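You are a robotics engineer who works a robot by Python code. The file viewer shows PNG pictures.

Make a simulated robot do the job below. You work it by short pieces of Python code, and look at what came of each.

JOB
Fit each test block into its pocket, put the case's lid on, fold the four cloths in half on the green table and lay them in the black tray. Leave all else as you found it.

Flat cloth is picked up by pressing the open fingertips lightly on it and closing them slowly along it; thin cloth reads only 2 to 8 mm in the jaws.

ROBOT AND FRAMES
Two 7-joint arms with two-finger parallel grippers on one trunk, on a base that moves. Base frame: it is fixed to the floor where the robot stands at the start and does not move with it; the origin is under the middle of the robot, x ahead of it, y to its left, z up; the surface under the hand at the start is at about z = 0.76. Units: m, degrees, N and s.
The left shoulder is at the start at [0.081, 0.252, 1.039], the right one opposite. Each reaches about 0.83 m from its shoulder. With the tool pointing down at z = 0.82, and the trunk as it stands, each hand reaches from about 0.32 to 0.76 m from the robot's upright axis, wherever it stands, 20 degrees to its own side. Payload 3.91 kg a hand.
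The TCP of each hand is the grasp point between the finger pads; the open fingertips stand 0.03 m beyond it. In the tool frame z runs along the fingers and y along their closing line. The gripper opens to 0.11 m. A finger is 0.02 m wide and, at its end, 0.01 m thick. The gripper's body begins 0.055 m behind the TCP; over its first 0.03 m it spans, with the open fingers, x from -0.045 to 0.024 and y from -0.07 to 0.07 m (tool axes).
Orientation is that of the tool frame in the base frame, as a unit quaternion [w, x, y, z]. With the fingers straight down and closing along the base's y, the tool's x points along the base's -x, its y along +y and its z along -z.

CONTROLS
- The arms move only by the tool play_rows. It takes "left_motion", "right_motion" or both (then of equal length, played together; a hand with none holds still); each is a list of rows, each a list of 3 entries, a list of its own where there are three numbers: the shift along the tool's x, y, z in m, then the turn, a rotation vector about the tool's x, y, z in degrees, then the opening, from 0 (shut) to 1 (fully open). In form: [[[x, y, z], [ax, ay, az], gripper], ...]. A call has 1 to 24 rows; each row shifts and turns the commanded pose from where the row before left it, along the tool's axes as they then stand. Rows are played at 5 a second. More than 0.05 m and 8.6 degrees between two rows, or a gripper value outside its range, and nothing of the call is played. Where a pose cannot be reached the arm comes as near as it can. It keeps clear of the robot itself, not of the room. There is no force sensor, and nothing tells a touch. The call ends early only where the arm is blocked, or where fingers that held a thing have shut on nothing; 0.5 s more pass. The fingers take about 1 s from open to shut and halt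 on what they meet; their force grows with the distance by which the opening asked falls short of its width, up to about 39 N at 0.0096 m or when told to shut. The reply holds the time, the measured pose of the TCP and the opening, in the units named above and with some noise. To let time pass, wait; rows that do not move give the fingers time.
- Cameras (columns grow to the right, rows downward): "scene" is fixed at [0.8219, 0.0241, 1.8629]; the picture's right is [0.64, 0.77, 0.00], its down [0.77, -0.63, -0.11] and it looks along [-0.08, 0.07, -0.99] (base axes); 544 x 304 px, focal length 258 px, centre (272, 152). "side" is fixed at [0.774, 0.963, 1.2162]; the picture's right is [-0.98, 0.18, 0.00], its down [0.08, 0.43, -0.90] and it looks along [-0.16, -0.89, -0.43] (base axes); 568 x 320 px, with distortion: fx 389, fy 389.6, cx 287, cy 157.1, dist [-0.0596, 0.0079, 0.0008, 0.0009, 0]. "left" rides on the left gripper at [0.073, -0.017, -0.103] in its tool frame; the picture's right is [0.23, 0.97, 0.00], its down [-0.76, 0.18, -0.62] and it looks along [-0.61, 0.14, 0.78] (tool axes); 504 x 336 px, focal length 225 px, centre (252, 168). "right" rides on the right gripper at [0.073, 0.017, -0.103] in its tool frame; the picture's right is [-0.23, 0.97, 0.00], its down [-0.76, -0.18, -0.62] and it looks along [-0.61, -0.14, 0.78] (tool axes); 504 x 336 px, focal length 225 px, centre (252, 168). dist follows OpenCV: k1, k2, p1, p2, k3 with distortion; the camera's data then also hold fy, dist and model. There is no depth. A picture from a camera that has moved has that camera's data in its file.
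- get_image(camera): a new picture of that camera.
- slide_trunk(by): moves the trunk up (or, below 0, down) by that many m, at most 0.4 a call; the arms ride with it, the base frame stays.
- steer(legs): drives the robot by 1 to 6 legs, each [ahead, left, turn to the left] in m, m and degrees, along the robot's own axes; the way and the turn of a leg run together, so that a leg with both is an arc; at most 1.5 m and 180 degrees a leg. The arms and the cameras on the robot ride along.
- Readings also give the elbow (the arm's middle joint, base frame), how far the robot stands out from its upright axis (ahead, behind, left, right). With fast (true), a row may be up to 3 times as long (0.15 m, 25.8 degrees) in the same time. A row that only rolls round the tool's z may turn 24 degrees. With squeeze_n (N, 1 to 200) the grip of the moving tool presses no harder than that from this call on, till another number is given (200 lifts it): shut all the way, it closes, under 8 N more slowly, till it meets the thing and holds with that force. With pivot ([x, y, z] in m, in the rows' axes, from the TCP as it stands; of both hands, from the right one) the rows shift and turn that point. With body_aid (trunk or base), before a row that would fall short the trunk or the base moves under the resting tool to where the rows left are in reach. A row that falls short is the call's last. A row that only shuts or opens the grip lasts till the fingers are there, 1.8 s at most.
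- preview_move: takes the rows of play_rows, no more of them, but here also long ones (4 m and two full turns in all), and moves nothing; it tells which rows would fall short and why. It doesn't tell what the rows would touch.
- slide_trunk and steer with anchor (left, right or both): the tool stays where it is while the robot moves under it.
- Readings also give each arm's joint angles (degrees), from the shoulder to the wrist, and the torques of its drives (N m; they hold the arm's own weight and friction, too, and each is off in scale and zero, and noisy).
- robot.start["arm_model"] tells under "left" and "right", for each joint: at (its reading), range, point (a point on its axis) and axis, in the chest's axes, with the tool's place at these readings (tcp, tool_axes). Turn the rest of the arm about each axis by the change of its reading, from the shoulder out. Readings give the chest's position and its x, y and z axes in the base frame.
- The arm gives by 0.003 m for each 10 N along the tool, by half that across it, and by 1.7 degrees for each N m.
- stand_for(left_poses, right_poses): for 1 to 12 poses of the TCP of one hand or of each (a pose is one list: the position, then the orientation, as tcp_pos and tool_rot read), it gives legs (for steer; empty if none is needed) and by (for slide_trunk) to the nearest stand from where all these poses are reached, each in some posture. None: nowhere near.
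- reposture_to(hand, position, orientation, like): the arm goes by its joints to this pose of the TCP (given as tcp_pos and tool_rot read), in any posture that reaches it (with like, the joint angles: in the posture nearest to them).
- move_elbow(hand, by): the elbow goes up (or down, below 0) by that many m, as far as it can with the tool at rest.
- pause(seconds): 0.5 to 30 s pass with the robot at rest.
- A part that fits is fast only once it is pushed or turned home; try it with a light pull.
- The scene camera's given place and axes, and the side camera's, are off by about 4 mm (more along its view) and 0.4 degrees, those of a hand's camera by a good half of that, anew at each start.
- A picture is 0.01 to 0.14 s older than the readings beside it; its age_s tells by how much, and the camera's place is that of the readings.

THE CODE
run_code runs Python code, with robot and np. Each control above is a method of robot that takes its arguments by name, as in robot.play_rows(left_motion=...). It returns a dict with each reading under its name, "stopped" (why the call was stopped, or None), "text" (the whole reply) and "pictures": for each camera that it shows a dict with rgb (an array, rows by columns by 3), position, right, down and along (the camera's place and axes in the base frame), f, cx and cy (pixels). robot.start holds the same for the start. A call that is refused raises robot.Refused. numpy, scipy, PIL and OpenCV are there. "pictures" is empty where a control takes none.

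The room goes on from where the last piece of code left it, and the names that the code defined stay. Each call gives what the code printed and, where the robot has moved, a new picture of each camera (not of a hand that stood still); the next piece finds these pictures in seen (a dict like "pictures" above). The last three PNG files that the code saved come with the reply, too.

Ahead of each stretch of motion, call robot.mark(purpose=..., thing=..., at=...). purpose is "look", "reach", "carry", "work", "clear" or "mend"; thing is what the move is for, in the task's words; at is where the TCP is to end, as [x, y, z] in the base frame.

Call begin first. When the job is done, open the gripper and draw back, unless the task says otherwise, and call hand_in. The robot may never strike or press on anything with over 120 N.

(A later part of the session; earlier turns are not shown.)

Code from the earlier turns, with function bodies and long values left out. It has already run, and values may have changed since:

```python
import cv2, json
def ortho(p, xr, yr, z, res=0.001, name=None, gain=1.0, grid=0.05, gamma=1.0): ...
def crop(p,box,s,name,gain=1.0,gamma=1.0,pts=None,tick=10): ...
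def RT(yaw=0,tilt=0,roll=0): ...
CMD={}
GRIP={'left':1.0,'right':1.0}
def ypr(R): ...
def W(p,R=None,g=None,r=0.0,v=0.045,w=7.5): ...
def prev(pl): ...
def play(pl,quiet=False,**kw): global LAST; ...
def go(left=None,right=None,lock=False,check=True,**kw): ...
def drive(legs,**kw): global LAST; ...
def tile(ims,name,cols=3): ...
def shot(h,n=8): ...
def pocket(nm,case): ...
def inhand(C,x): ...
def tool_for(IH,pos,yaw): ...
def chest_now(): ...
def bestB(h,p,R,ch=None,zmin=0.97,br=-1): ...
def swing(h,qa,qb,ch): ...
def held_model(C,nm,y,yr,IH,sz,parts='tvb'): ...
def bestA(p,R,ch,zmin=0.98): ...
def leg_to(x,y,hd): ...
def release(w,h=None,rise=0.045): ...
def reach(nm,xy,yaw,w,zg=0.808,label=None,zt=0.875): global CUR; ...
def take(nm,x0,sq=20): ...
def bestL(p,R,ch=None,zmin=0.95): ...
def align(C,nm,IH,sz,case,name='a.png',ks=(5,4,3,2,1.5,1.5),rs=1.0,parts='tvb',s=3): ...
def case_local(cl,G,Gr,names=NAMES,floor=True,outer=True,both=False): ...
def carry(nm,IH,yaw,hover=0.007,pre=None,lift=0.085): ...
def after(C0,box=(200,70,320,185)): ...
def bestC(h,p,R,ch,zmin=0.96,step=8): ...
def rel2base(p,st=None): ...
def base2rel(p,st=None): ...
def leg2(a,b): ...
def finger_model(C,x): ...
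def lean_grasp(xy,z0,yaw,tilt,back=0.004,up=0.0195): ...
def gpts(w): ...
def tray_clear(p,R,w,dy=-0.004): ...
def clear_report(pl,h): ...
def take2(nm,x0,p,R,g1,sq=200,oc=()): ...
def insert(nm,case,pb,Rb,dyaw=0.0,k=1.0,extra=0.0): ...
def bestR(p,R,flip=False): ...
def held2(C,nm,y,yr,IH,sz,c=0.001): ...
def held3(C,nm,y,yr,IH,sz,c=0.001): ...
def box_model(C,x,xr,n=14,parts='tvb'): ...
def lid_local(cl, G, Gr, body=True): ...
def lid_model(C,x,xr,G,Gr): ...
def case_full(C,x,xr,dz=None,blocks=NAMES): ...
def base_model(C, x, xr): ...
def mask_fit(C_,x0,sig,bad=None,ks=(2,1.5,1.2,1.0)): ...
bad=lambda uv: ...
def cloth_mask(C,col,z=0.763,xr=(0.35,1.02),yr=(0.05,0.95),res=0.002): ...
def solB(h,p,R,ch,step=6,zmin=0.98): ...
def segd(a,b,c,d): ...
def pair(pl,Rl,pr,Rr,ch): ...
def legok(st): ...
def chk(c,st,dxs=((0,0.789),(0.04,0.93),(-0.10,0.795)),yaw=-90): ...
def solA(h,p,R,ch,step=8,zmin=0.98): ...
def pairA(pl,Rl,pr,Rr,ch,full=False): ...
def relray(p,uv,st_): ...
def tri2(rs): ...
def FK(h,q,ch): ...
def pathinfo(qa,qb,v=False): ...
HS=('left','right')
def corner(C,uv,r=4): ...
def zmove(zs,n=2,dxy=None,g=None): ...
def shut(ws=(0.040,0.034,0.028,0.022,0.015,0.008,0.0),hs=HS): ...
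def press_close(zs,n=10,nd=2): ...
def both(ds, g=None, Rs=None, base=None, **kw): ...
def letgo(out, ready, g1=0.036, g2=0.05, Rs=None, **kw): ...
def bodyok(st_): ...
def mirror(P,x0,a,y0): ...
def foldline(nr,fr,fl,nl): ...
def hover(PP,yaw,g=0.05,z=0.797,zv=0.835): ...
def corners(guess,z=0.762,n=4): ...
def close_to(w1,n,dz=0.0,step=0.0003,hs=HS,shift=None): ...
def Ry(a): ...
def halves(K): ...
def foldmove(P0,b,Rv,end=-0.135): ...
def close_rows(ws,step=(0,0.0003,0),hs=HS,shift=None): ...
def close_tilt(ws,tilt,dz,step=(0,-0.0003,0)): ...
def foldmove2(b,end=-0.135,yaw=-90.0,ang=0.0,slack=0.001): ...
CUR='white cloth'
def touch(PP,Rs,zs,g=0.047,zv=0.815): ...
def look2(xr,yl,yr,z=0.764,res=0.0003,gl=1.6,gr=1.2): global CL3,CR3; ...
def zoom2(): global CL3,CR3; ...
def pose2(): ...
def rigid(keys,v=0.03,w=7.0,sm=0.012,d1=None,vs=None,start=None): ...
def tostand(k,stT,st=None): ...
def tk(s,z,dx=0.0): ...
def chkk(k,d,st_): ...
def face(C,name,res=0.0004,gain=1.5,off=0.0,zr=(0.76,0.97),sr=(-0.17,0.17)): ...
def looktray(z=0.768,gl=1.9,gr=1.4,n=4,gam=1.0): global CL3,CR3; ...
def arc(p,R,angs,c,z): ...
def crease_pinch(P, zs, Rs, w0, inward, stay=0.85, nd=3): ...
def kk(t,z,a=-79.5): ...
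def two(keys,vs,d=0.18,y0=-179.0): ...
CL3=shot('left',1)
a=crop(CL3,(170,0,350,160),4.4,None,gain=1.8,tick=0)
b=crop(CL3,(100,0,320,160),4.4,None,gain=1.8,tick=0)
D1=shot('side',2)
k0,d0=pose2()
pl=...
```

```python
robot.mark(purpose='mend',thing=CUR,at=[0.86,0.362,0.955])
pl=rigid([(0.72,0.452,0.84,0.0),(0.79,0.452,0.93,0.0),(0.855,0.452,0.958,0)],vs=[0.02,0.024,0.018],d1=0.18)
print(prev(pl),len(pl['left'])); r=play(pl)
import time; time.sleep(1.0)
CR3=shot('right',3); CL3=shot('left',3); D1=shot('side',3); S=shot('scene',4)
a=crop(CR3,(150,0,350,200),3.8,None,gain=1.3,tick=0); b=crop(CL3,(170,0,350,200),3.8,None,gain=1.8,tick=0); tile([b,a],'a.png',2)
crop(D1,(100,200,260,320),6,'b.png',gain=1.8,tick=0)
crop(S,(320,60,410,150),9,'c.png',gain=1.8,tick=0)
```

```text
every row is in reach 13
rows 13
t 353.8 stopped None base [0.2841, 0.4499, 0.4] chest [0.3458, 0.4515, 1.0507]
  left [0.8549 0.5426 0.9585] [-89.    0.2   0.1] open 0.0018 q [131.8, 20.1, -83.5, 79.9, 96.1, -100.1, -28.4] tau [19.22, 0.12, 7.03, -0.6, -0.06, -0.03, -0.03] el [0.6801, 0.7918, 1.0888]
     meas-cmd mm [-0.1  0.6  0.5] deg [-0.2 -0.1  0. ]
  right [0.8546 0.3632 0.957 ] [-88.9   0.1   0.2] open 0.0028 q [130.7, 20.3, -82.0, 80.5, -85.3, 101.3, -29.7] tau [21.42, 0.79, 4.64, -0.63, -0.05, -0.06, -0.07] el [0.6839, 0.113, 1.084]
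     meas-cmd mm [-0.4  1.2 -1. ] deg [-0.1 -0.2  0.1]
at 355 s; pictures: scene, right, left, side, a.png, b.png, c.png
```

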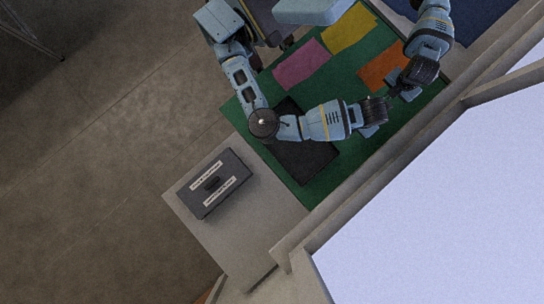

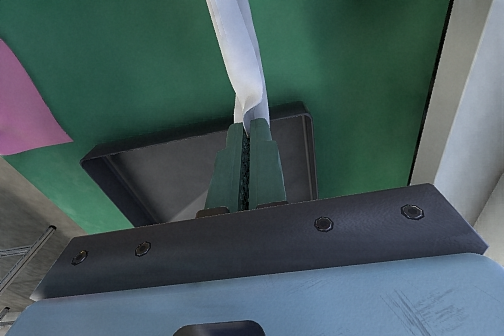

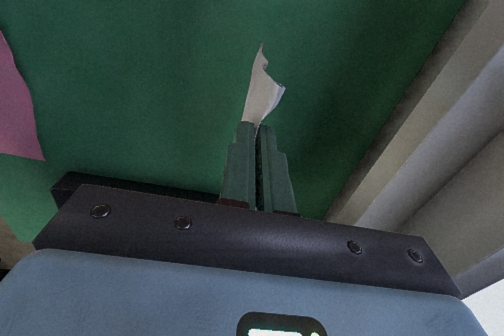

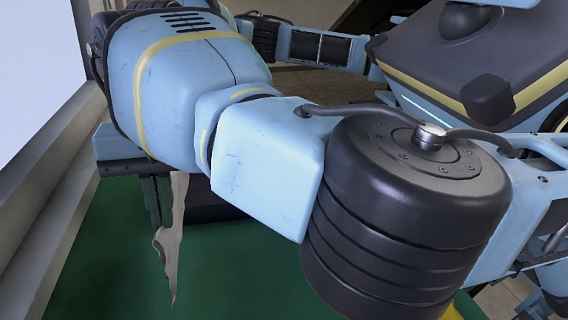

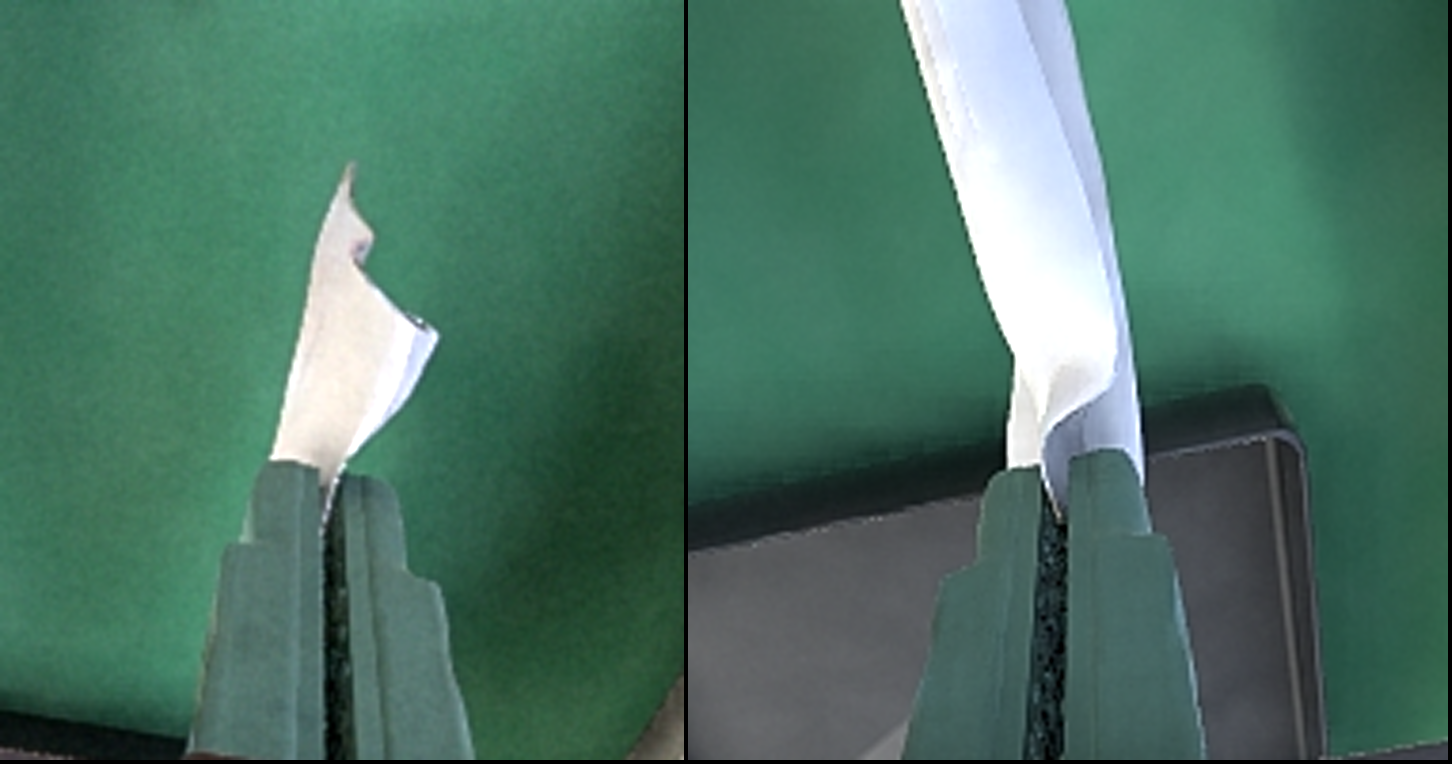

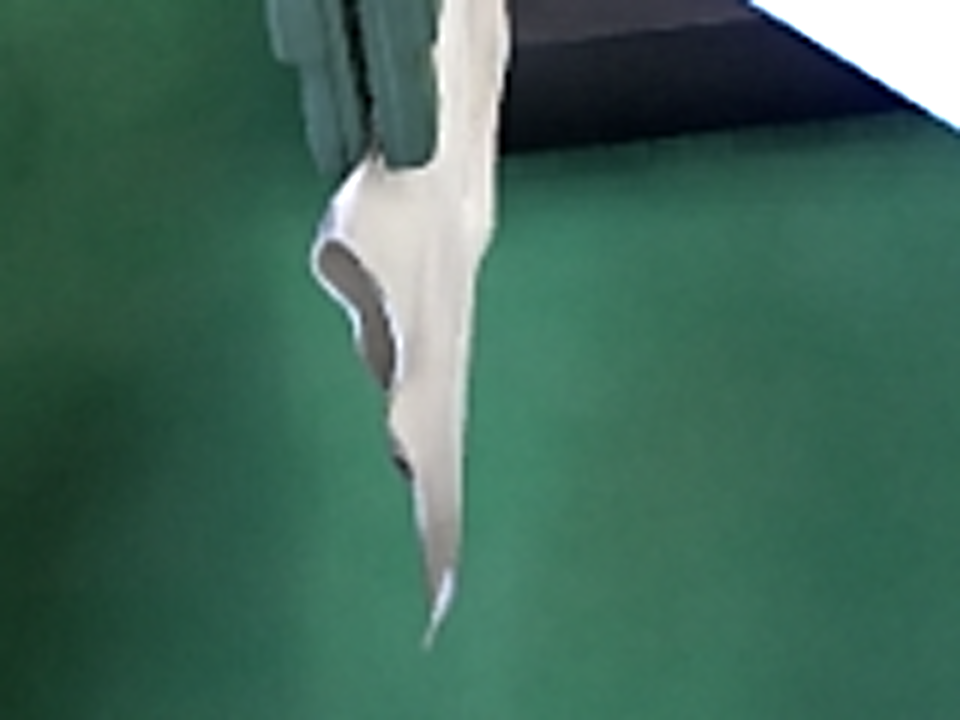

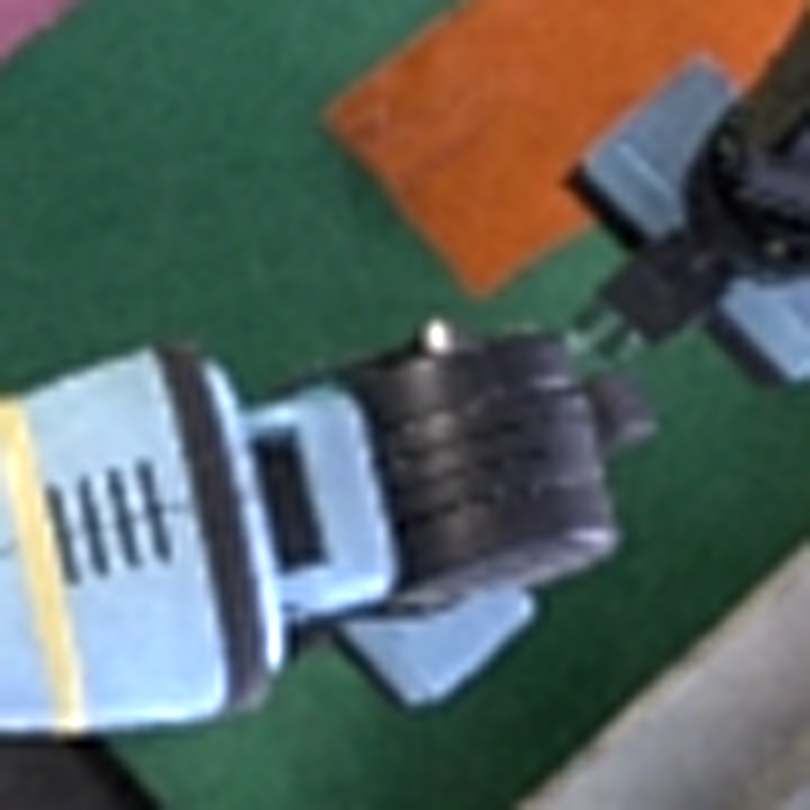

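```python
robot.mark(purpose='mend',thing=CUR,at=[0.70,0.362,0.797])
pl=rigid([(0.849,0.452,0.934,0.0),(0.805,0.452,0.896,0),(0.712,0.452,0.804,0),(0.695,0.452,0.7975,0)],vs=[0.010,0.014,0.018,0.012],d1=0.18)
print(prev(pl),len(pl['left'])); r=play(pl)
look2((0.67,0.87),(0.46,0.62),(0.30,0.44))
```

```text
every row is in reach 18
rows 18
t 359.1 stopped None base [0.2841, 0.4499, 0.4] chest [0.3459, 0.4515, 1.0507]
  left [0.6954 0.5411 0.7981] [-89.    0.5   0.2] open 0.002 q [117.1, 30.7, -92.5, 119.8, 82.1, -87.2, 0.2] tau [14.1, 0.44, 6.18, 1.15, 0.25, -0.21, -0.02] el [0.66, 0.8491, 1.005]
     meas-cmd mm [ 0.4 -0.9  0.6] deg [-0.5 -0.2  0. ]
  right [0.6954 0.3628 0.7971] [-88.8  -0.2   0. ] open 0.0028 q [115.8, 30.9, -91.3, 119.9, -98.4, 88.6, -1.7] tau [15.75, -0.18, 3.95, 0.63, 0.06, 0.01, -0.06] el [0.6629, 0.0562, 0.9981]
     meas-cmd mm [ 0.4  0.8 -0.4] deg [0.2 0.  0.2]
at 359 s; pictures: scene, right, left, side, c.png
```

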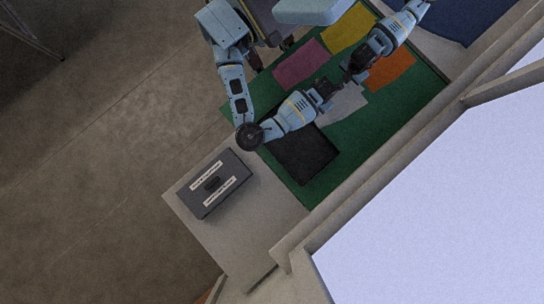

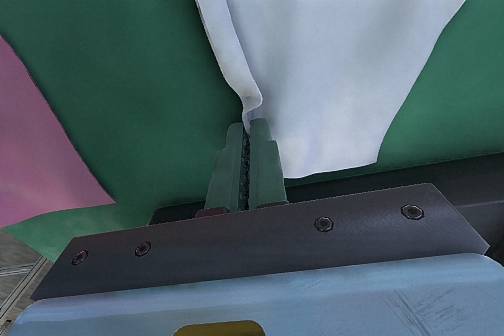

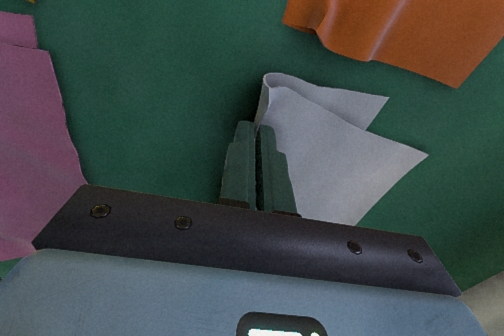

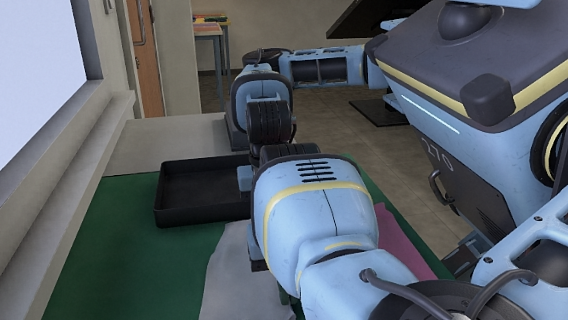

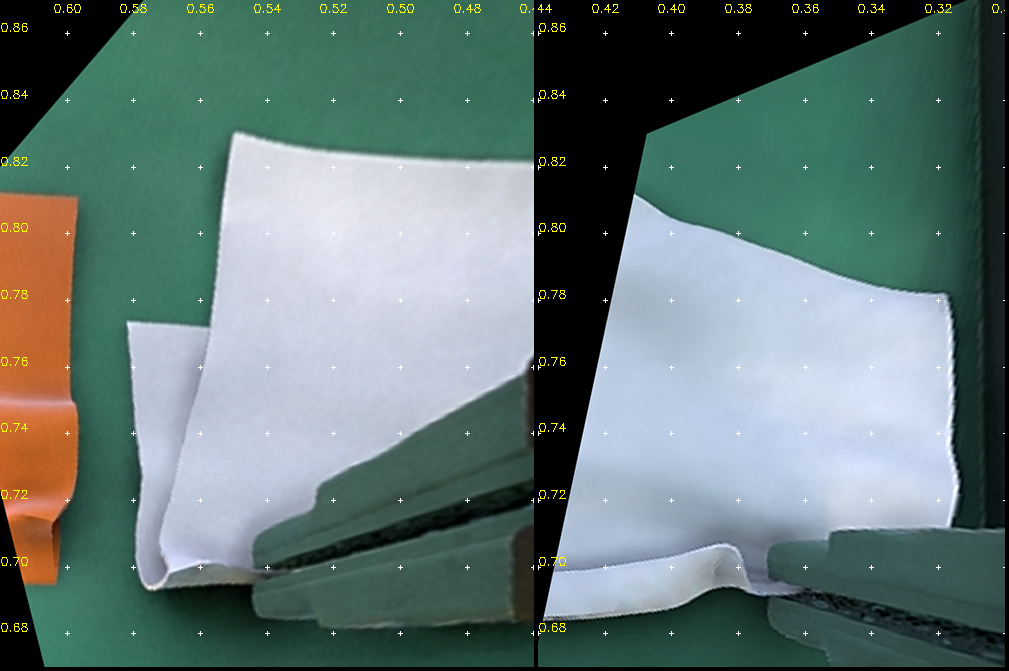

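```python
robot.mark(purpose='mend',thing=CUR,at=[0.71,0.54,0.789])
p,R=CMD['left']; R2=Ry(1.0)@RT(-88)
pts=[(p+[-0.001,0,0],0.018,R),(p+[-0.004,0,0.001],0.032,R),(p+[-0.006,0,0.012],0.04,R),(np.array([0.697,0.541,0.822]),0.055,R2),(np.array([0.708,0.539,0.818]),0.066,R2)]
pl={'left':[(a,R_,w/0.11) for a,w,R_ in pts]}; print(prev(pl)); r=play(pl)
look2((0.66,0.86),(0.46,0.62),(0.30,0.44))
crop(CL3,(170,40,440,210),5,'a.png',gain=1.7,tick=0)
```

```text
every row is in reach
rows 5
t 360.7 stopped None base [0.2841, 0.4499, 0.4] chest [0.346, 0.4516, 1.0507]
  left [0.7086 0.5384 0.8177] [-88.1   0.2  -0.9] open 0.0658 q [118.6, 29.7, -90.3, 116.6, 85.9, -89.3, -1.4] tau [15.94, -0.16, 7.47, 0.81, -0.1, -0.02, -0.07] el [0.6641, 0.844, 1.0128]
     meas-cmd mm [ 0.6 -0.6 -0.3] deg [-0.3 -0.1 -0.1]
at 361 s; pictures: scene, left, side, c.png, a.png
```

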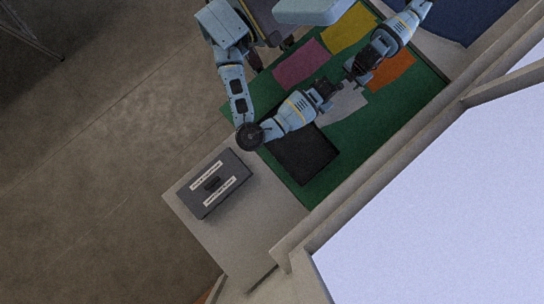

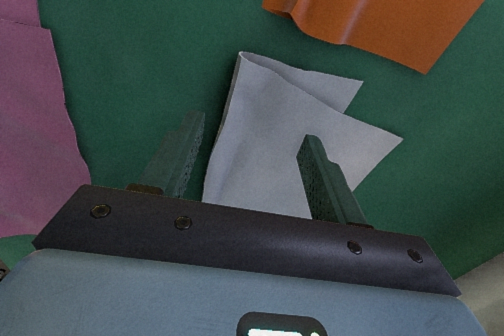

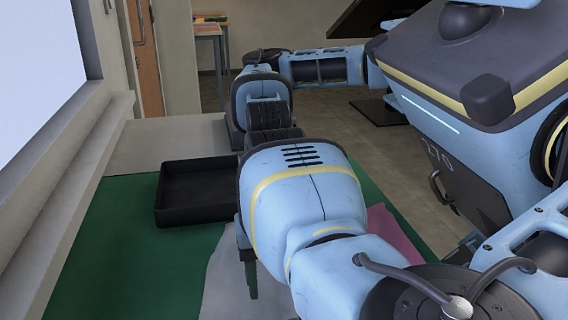

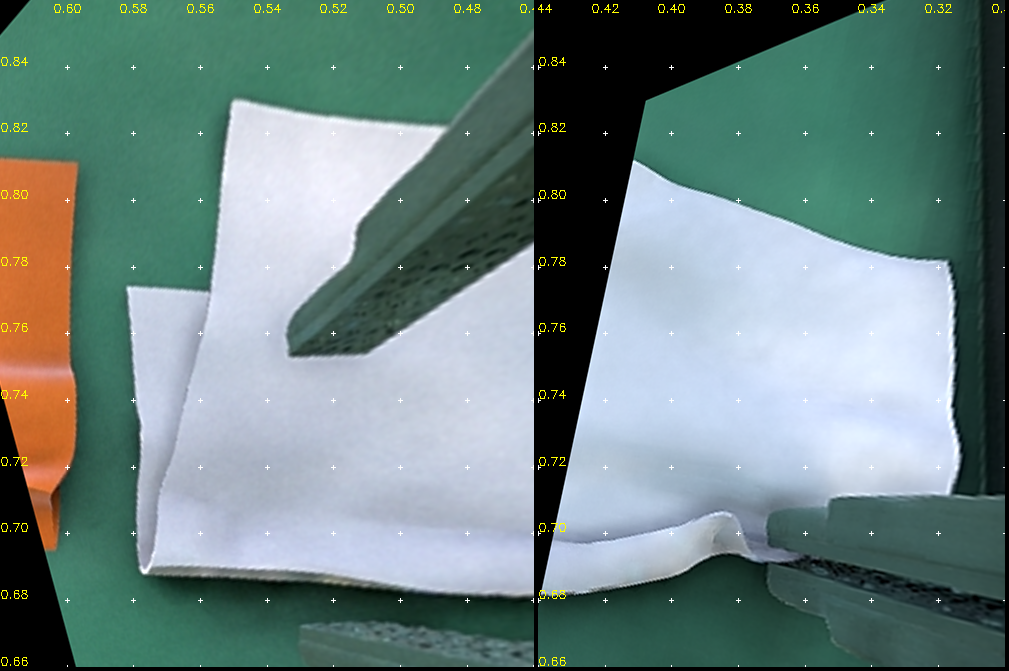

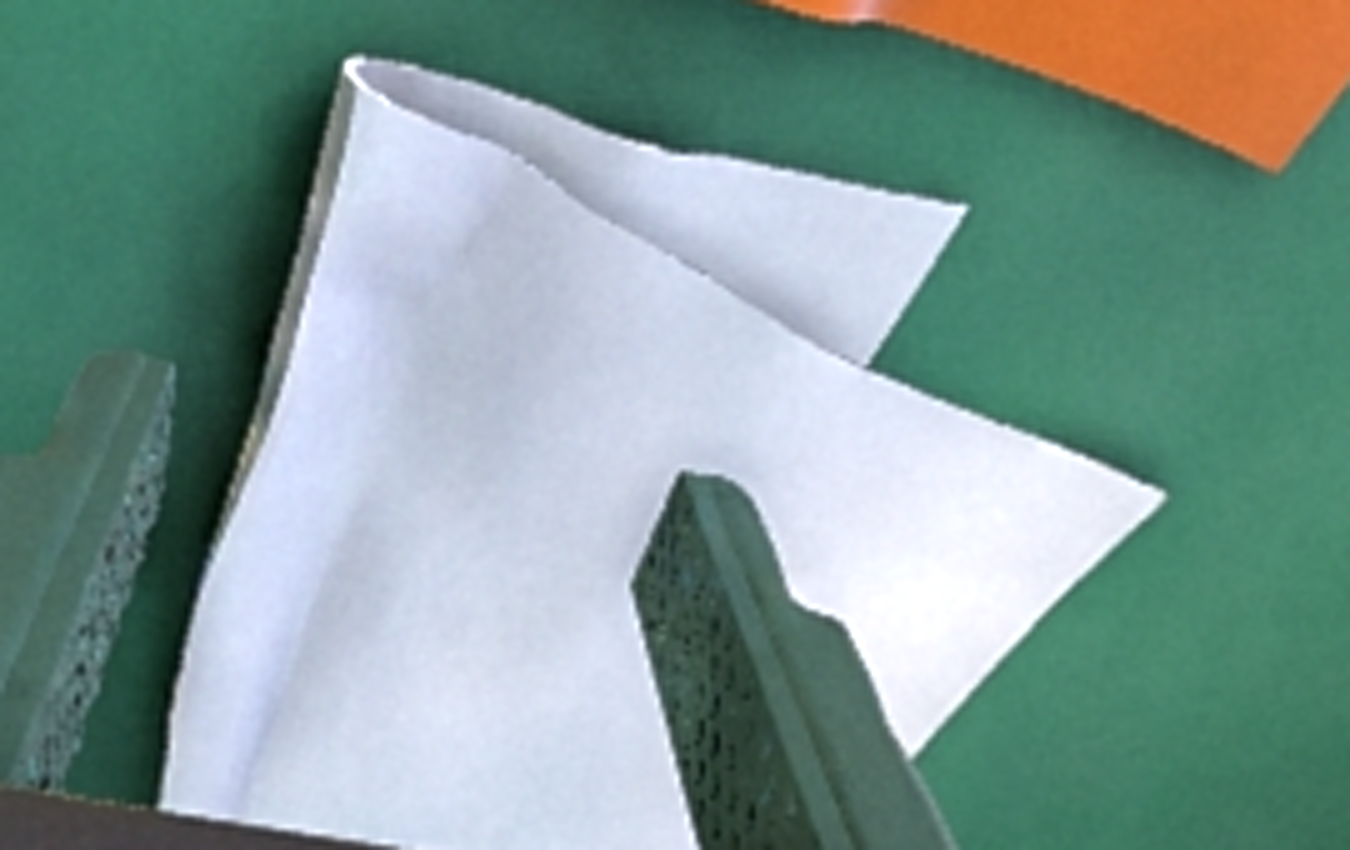

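```python
R2=CMD['left'][1]; xo=0.679; w=0.066
rows=[(np.array([xo+w/2,0.537,z]),R2,w/0.11) for z in(0.805,0.795,0.7878)]
rows+=[(np.array([xo+ww/2,0.537+0.0006*(i+1),0.7876]),R2,ww/0.11) for i,ww in enumerate([0.062,0.057,0.052,0.047])]
r=play({'left':rows}); look2((0.66,0.86),(0.46,0.62),(0.30,0.44))
```

```text
rows 7
t 362.4 stopped None base [0.2841, 0.4499, 0.4] chest [0.3457, 0.4514, 1.051]
  left [0.7043 0.538  0.7896] [-87.9   0.8  -0.3] open 0.047 q [116.5, 30.0, -93.3, 117.2, 81.8, -86.0, -0.6] tau [13.04, -0.37, 5.45, 1.8, 0.53, -0.19, 0.02] el [0.661, 0.846, 1.001]
     meas-cmd mm [ 1.8 -1.4  2. ] deg [-0.8 -0.7  0.1]
at 362 s; pictures: scene, left, side, c.png
```

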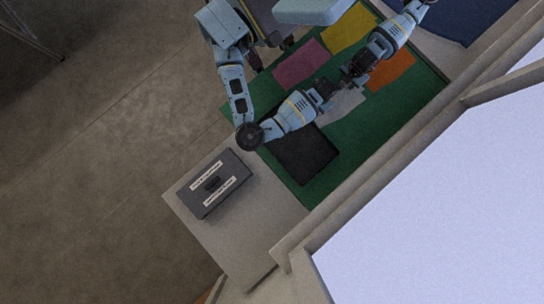

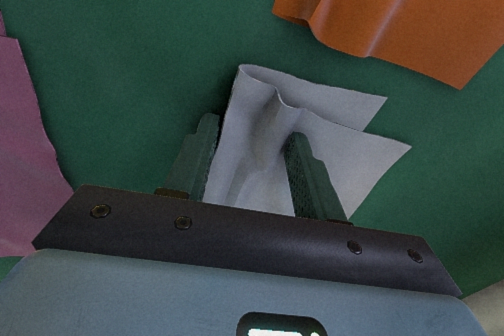

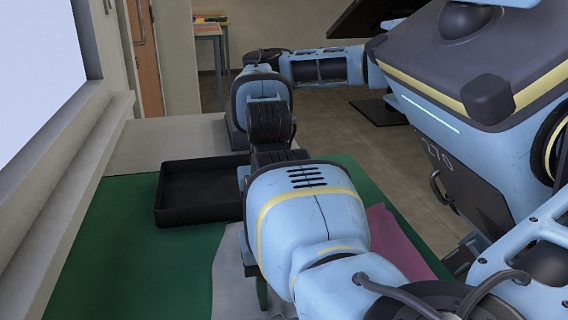

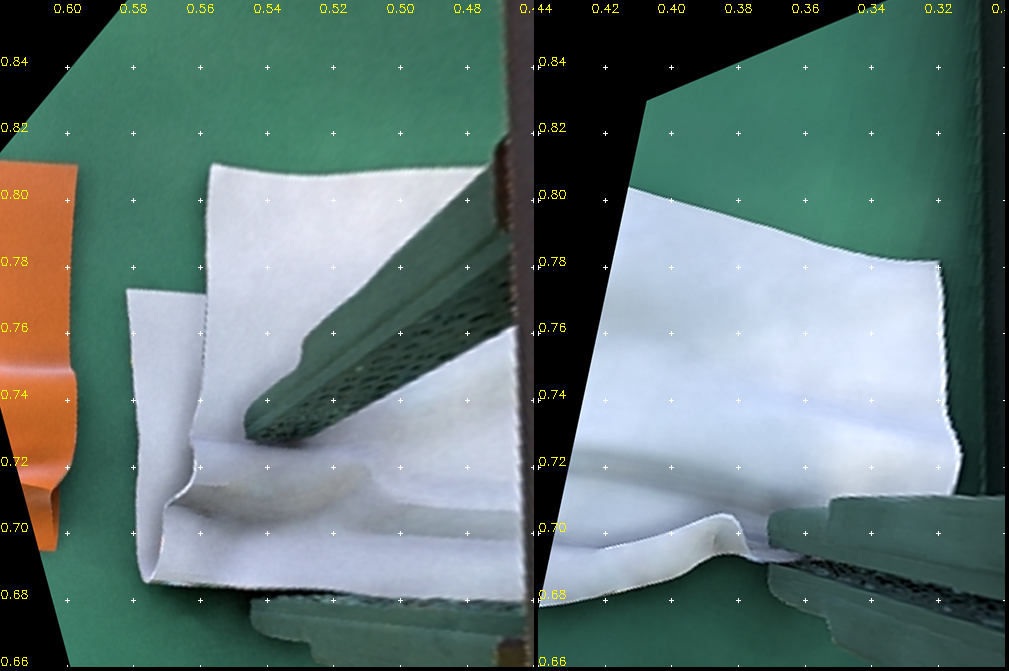

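```python
y0_=CMD['left'][0][1]
rows=[(np.array([xo+ww/2,y0_+0.0009*(i+1),0.7876]),R2,ww/0.11) for i,ww in enumerate([0.042,0.037,0.032,0.027,0.022])]
r=play({'left':rows}); look2((0.66,0.86),(0.46,0.62),(0.30,0.44))
crop(CL3,(190,40,420,210),5,'a.png',gain=1.7,tick=0)
```

```text
rows 5
t 363.8 stopped None base [0.2841, 0.4499, 0.4] chest [0.3458, 0.4515, 1.051]
  left [0.6916 0.5427 0.7895] [-88.1   0.5  -0.3] open 0.022 q [116.3, 30.9, -93.4, 120.1, 81.4, -86.5, 1.2] tau [13.09, 0.49, 5.44, 1.5, 0.64, -0.27, 0.0] el [0.659, 0.85, 1.0]
     meas-cmd mm [ 1.6 -1.2  1.9] deg [-0.5 -0.7 -0.1]
at 364 s; pictures: scene, left, side, c.png, a.png
```

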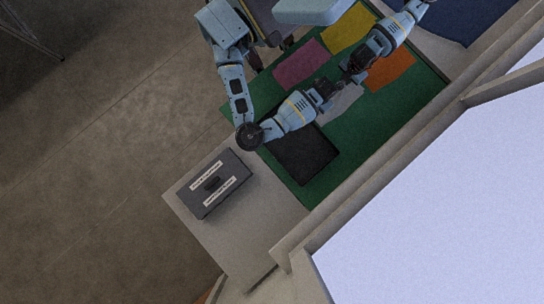

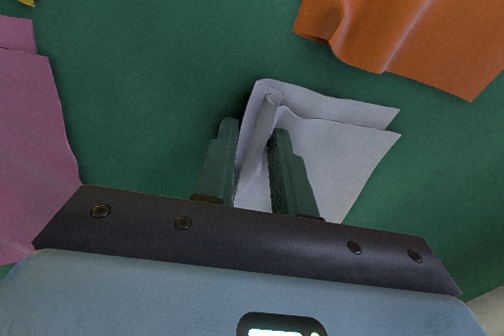

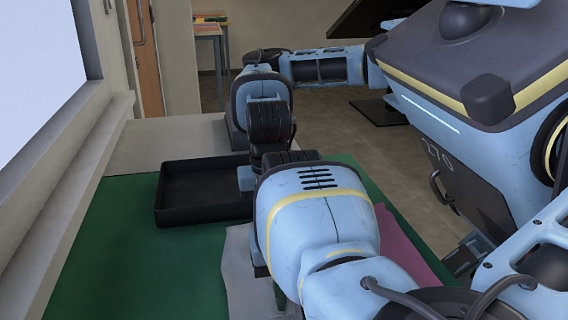

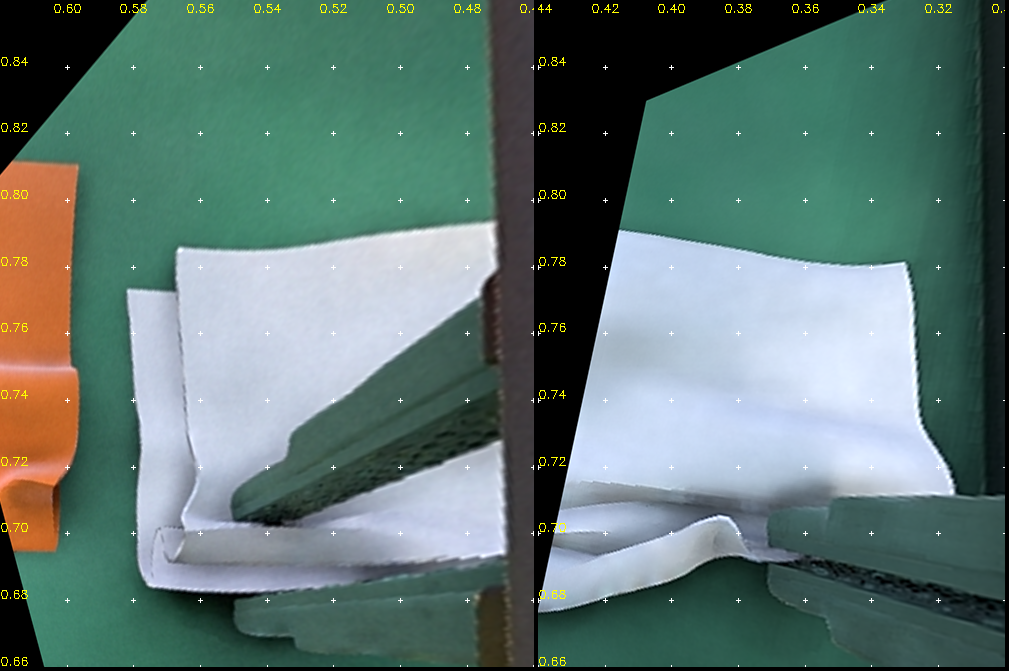

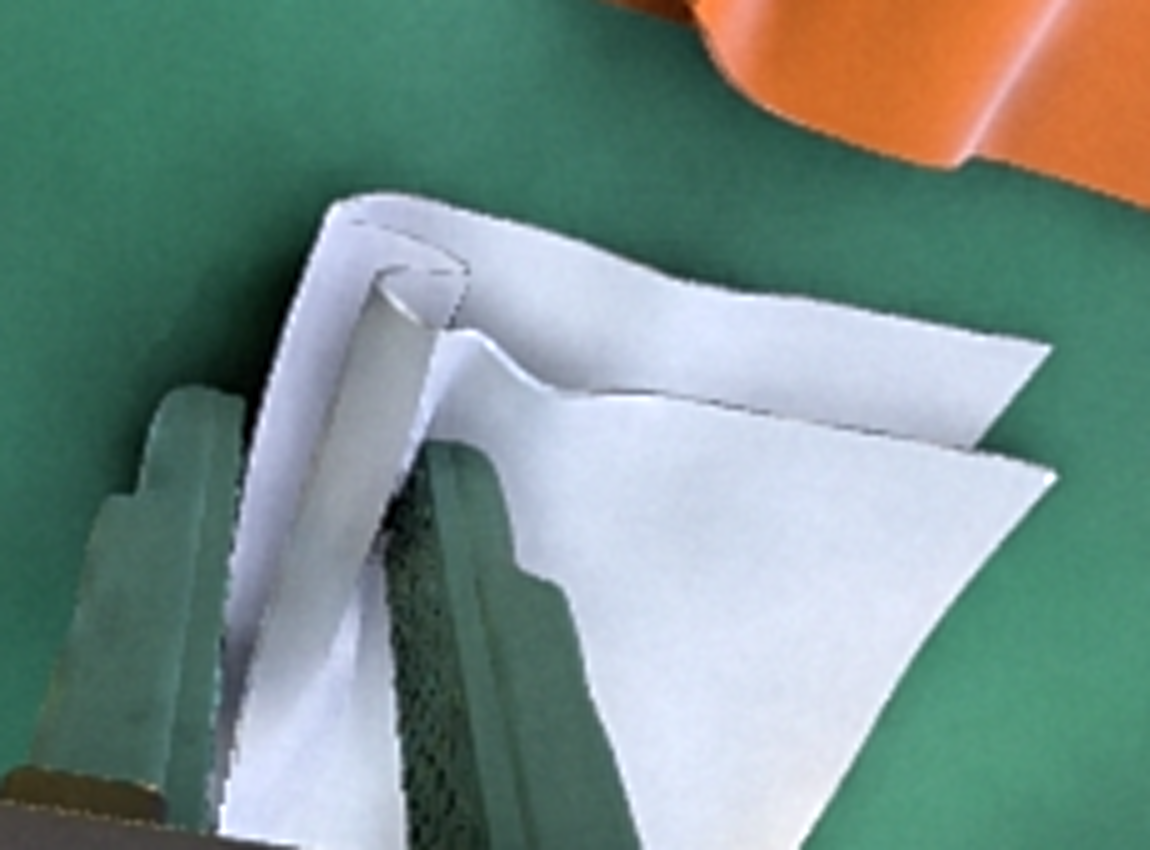

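```python
robot.mark(purpose='mend',thing=CUR,at=[0.716,0.362,0.7885])
pl={'left':[],'right':[]}
pL=CMD['left'][0]; pR=CMD['right'][0]; RR=Ry(1.0)@RT(-89)
pl['left']=[(pL+[0,-0.0003,0],R2,0.022/0.11),(pL+[0,-0.0006,0],R2,0.022/0.11)]
pl['right']=[(np.array([pR[0],pR[1],0.792]),RR,0.0),(np.array([pR[0],pR[1],0.7885]),RR,0.0)]
for i in range(9):
    f=(i+1)/9; wl=0.022+0.046*f; wr=0.003+0.040*f
    pl['left'].append((np.array([xo+wl/2,pL[1]-0.0006-0.006*f,0.7876]),R2,wl/0.11))
    pl['right'].append((np.array([pR[0]-0.0015+wr/2,pR[1],0.7885]),RR,wr/0.11))
r=play(pl); look2((0.66,0.86),(0.46,0.62),(0.30,0.44))
```

```text
rows 11
t 366.3 stopped None base [0.2841, 0.4499, 0.4] chest [0.3448, 0.4517, 1.0511]
  left [0.7116 0.5365 0.7898] [-87.9   0.2  -0.5] open 0.0672 q [116.3, 29.2, -92.9, 115.1, 82.2, -86.7, -2.0] tau [15.19, 0.04, 6.11, -0.17, -0.45, 0.09, -0.18] el [0.6628, 0.8411, 1.0001]
     meas-cmd mm [-1.4 -0.8  2.2] deg [-0.2 -0.5  0.1]
  right [0.7137 0.364  0.7908] [-89.1  -0.1  -0.6] open 0.0428 q [115.1, 30.2, -91.3, 115.3, -98.3, 88.1, -5.2] tau [15.3, 0.4, 3.62, -1.07, -0.49, -0.11, -0.25] el [0.6642, 0.0599, 0.995]
     meas-cmd mm [-1.3  2.   2.3] deg [ 0.1 -0.4 -0.1]
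at 366 s; pictures: scene, right, left, side, c.png
```

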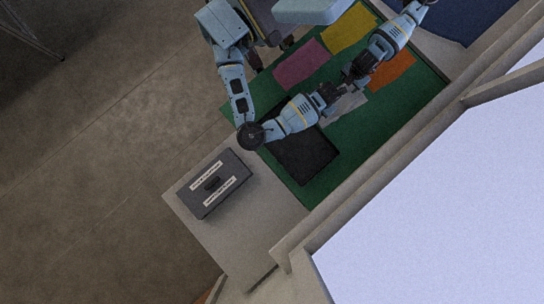

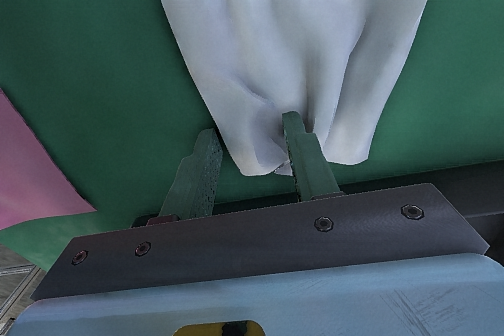

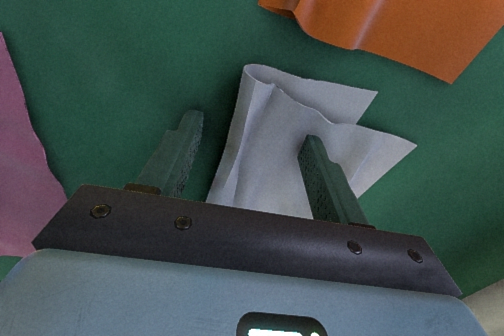

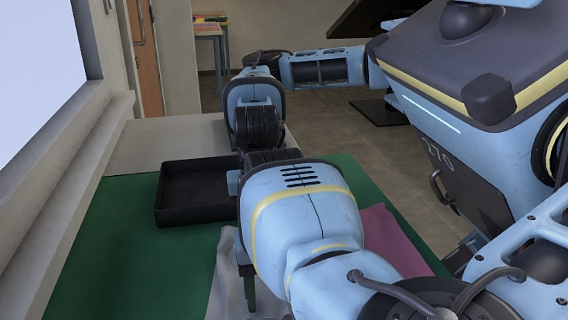

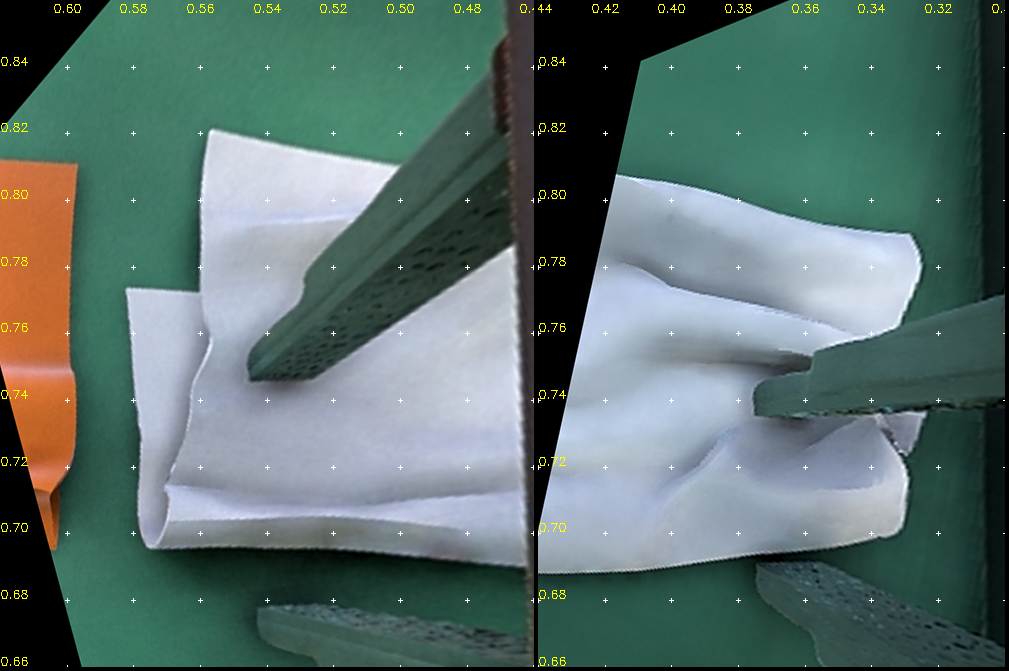

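```python
print(CMD, GRIP)
look2((0.66,0.86),(0.46,0.62),(0.30,0.44))
```

```text
{'left': (array([0.713 , 0.5373, 0.7876]), array([[-0.0349,  0.9992, -0.0175],
       [ 0.9994,  0.0349,  0.    ],
       [ 0.0006, -0.0174, -0.9998]])), 'right': (array([0.715 , 0.362 , 0.7885]), array([[-0.0174,  0.9997, -0.0175],
       [ 0.9998,  0.0175,  0.    ],
       [ 0.0003, -0.0174, -0.9998]]))} {'left': 0.6181818181818183, 'right': 0.39090909090909093}
at 366 s; pictures: c.png
```

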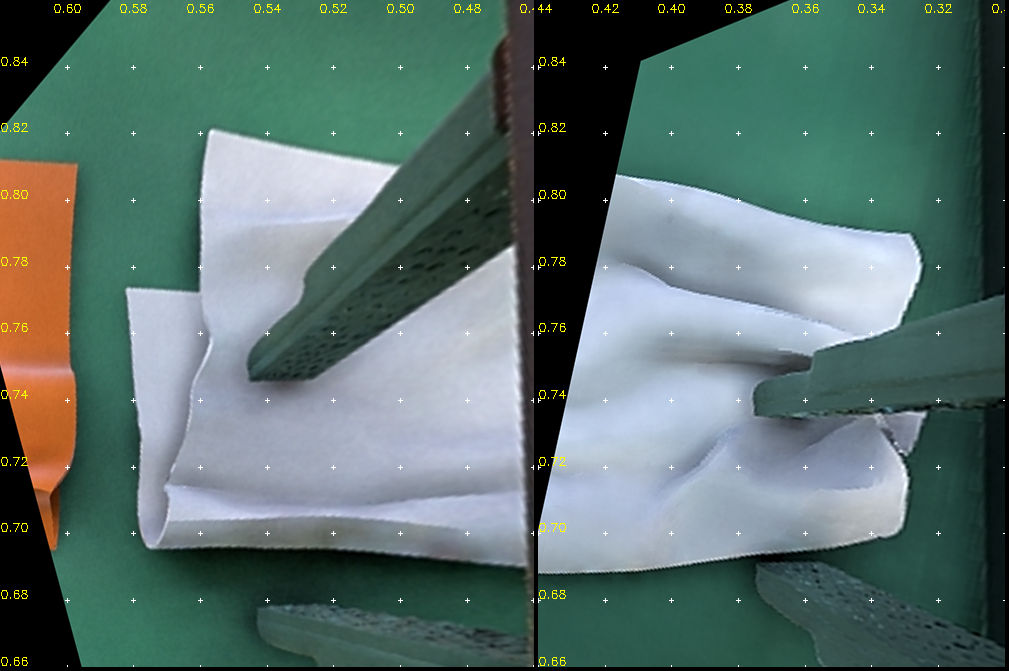

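```python
S=shot('scene'); D=shot('side')
a=ortho(S,(0.35,1.0),(0.0,0.95),0.76,res=0.001,name='a.png')
crop(D,(150,120,450,300),4,'b.png',gain=1.2)
L=shot('left'); R_=shot('right')
tile([cv2.resize(np.asarray(L['rgb']).astype(np.uint8),None,fx=1.5,fy=1.5),cv2.resize(np.asarray(R_['rgb']).astype(np.uint8),None,fx=1.5,fy=1.5)],'c.png',2)
```

```text
at 366 s; pictures: a.png, b.png, c.png
```

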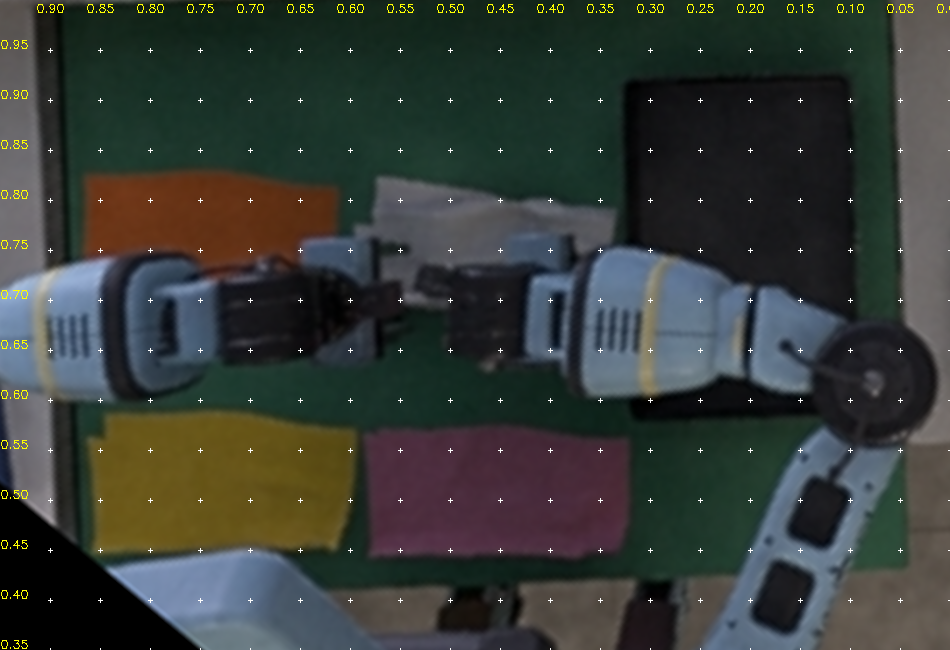

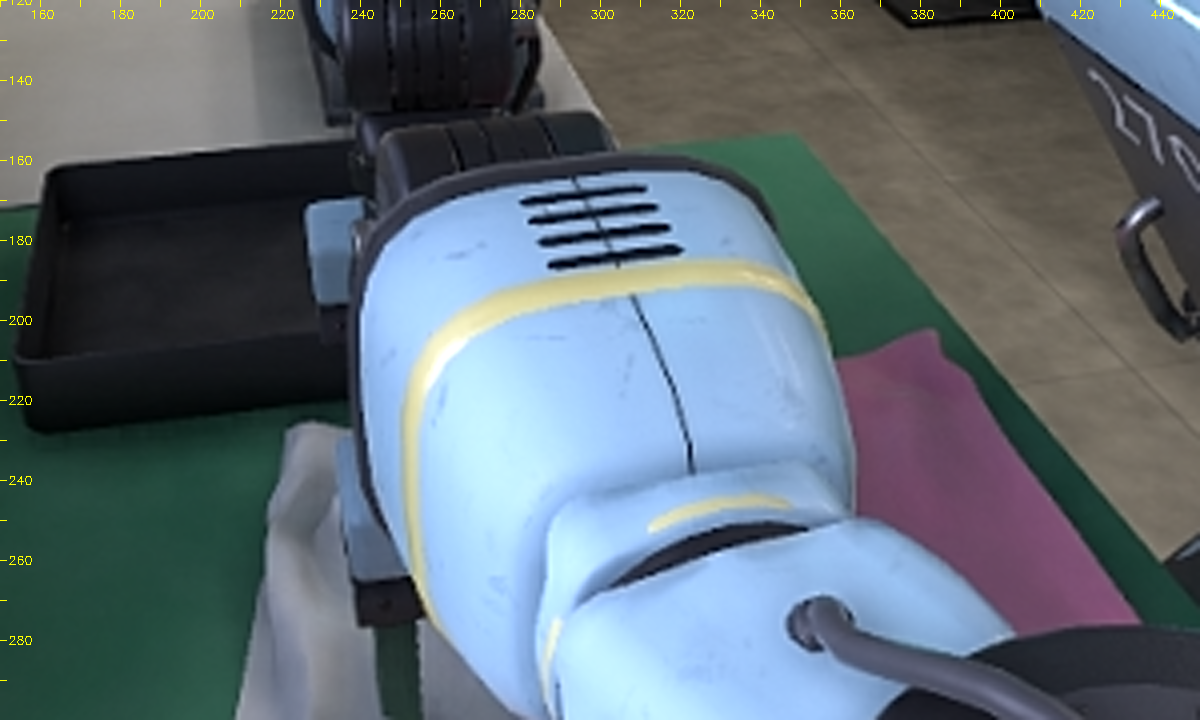

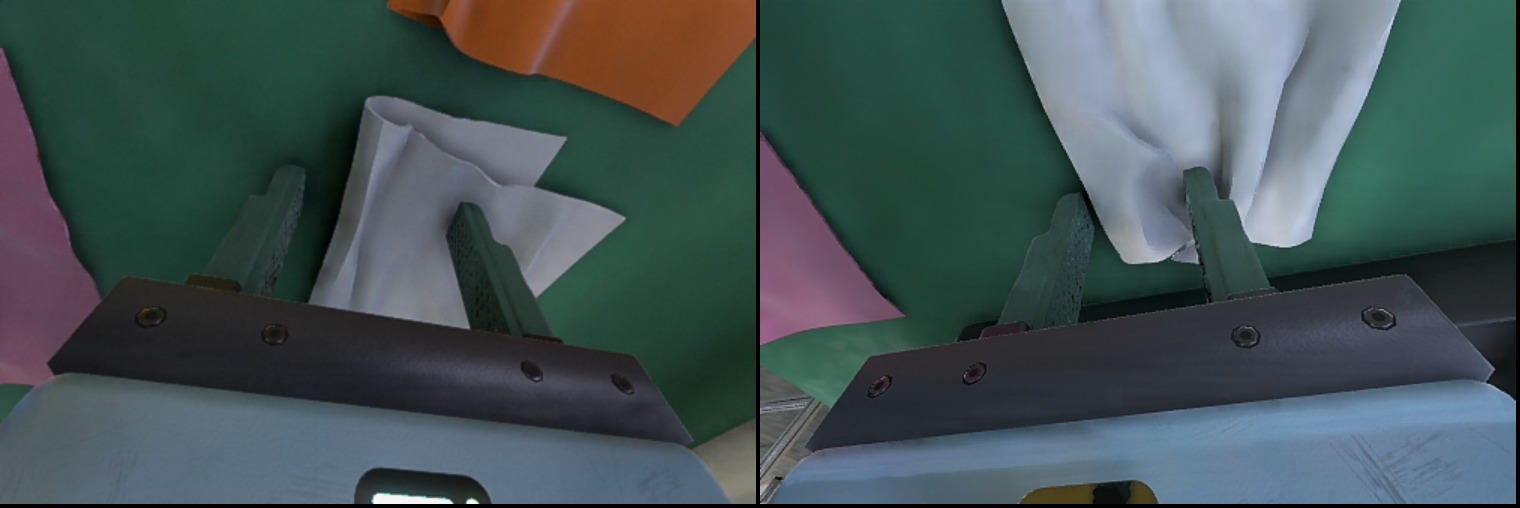

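```python
CUR='white cloth'
robot.mark(purpose='mend',thing='white cloth',at=[0.735,0.362,0.818])
wp={}
for h,y in(('left',0.535),('right',0.364)):
    p,R=CMD[h]
    wp[h]=[W(p+[0,0,0.022],R,GRIP[h],r=0.008,v=0.015),W([0.737,y,0.818],R,0.08/0.11,v=0.02)]
go(left=wp['left'],right=wp['right'],lock=True)
look2((0.66,0.86),(0.44,0.62),(0.30,0.48))
tile([cv2.resize(np.clip(np.asarray(CL3['rgb'],np.float32)*1.5,0,255).astype(np.uint8)[20:240,130:430],None,fx=3,fy=3,interpolation=cv2.INTER_CUBIC),cv2.resize(np.asarray(CR3['rgb']).astype(np.uint8)[0:220,130:430],None,fx=3,fy=3,interpolation=cv2.INTER_CUBIC)],'b.png',2)
```

```text
rows 5
t 368.0 stopped None base [0.2841, 0.4499, 0.4] chest [0.346, 0.4514, 1.051]
  left [0.7369 0.5338 0.8181] [-88.1   0.6  -0.9] open 0.0804 q [118.6, 28.2, -89.9, 110.4, 86.2, -88.9, -6.1] tau [16.44, 0.19, 7.67, 0.55, -0.05, -0.01, -0.07] el [0.667, 0.8359, 1.014]
     meas-cmd mm [-0.1 -1.2  0.1] deg [-0.6 -0.1 -0.1]
  right [0.7376 0.3654 0.8175] [-88.8  -0.3  -1. ] open 0.0802 q [117.5, 29.3, -88.7, 111.0, -94.5, 90.2, -9.3] tau [18.2, -0.23, 4.57, 0.35, -0.09, -0.06, -0.03] el [0.6679, 0.065, 1.0081]
     meas-cmd mm [ 0.6  1.4 -0.5] deg [ 0.3 -0.   0.2]
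at 368 s; pictures: scene, right, left, side, c.png, b.png
```

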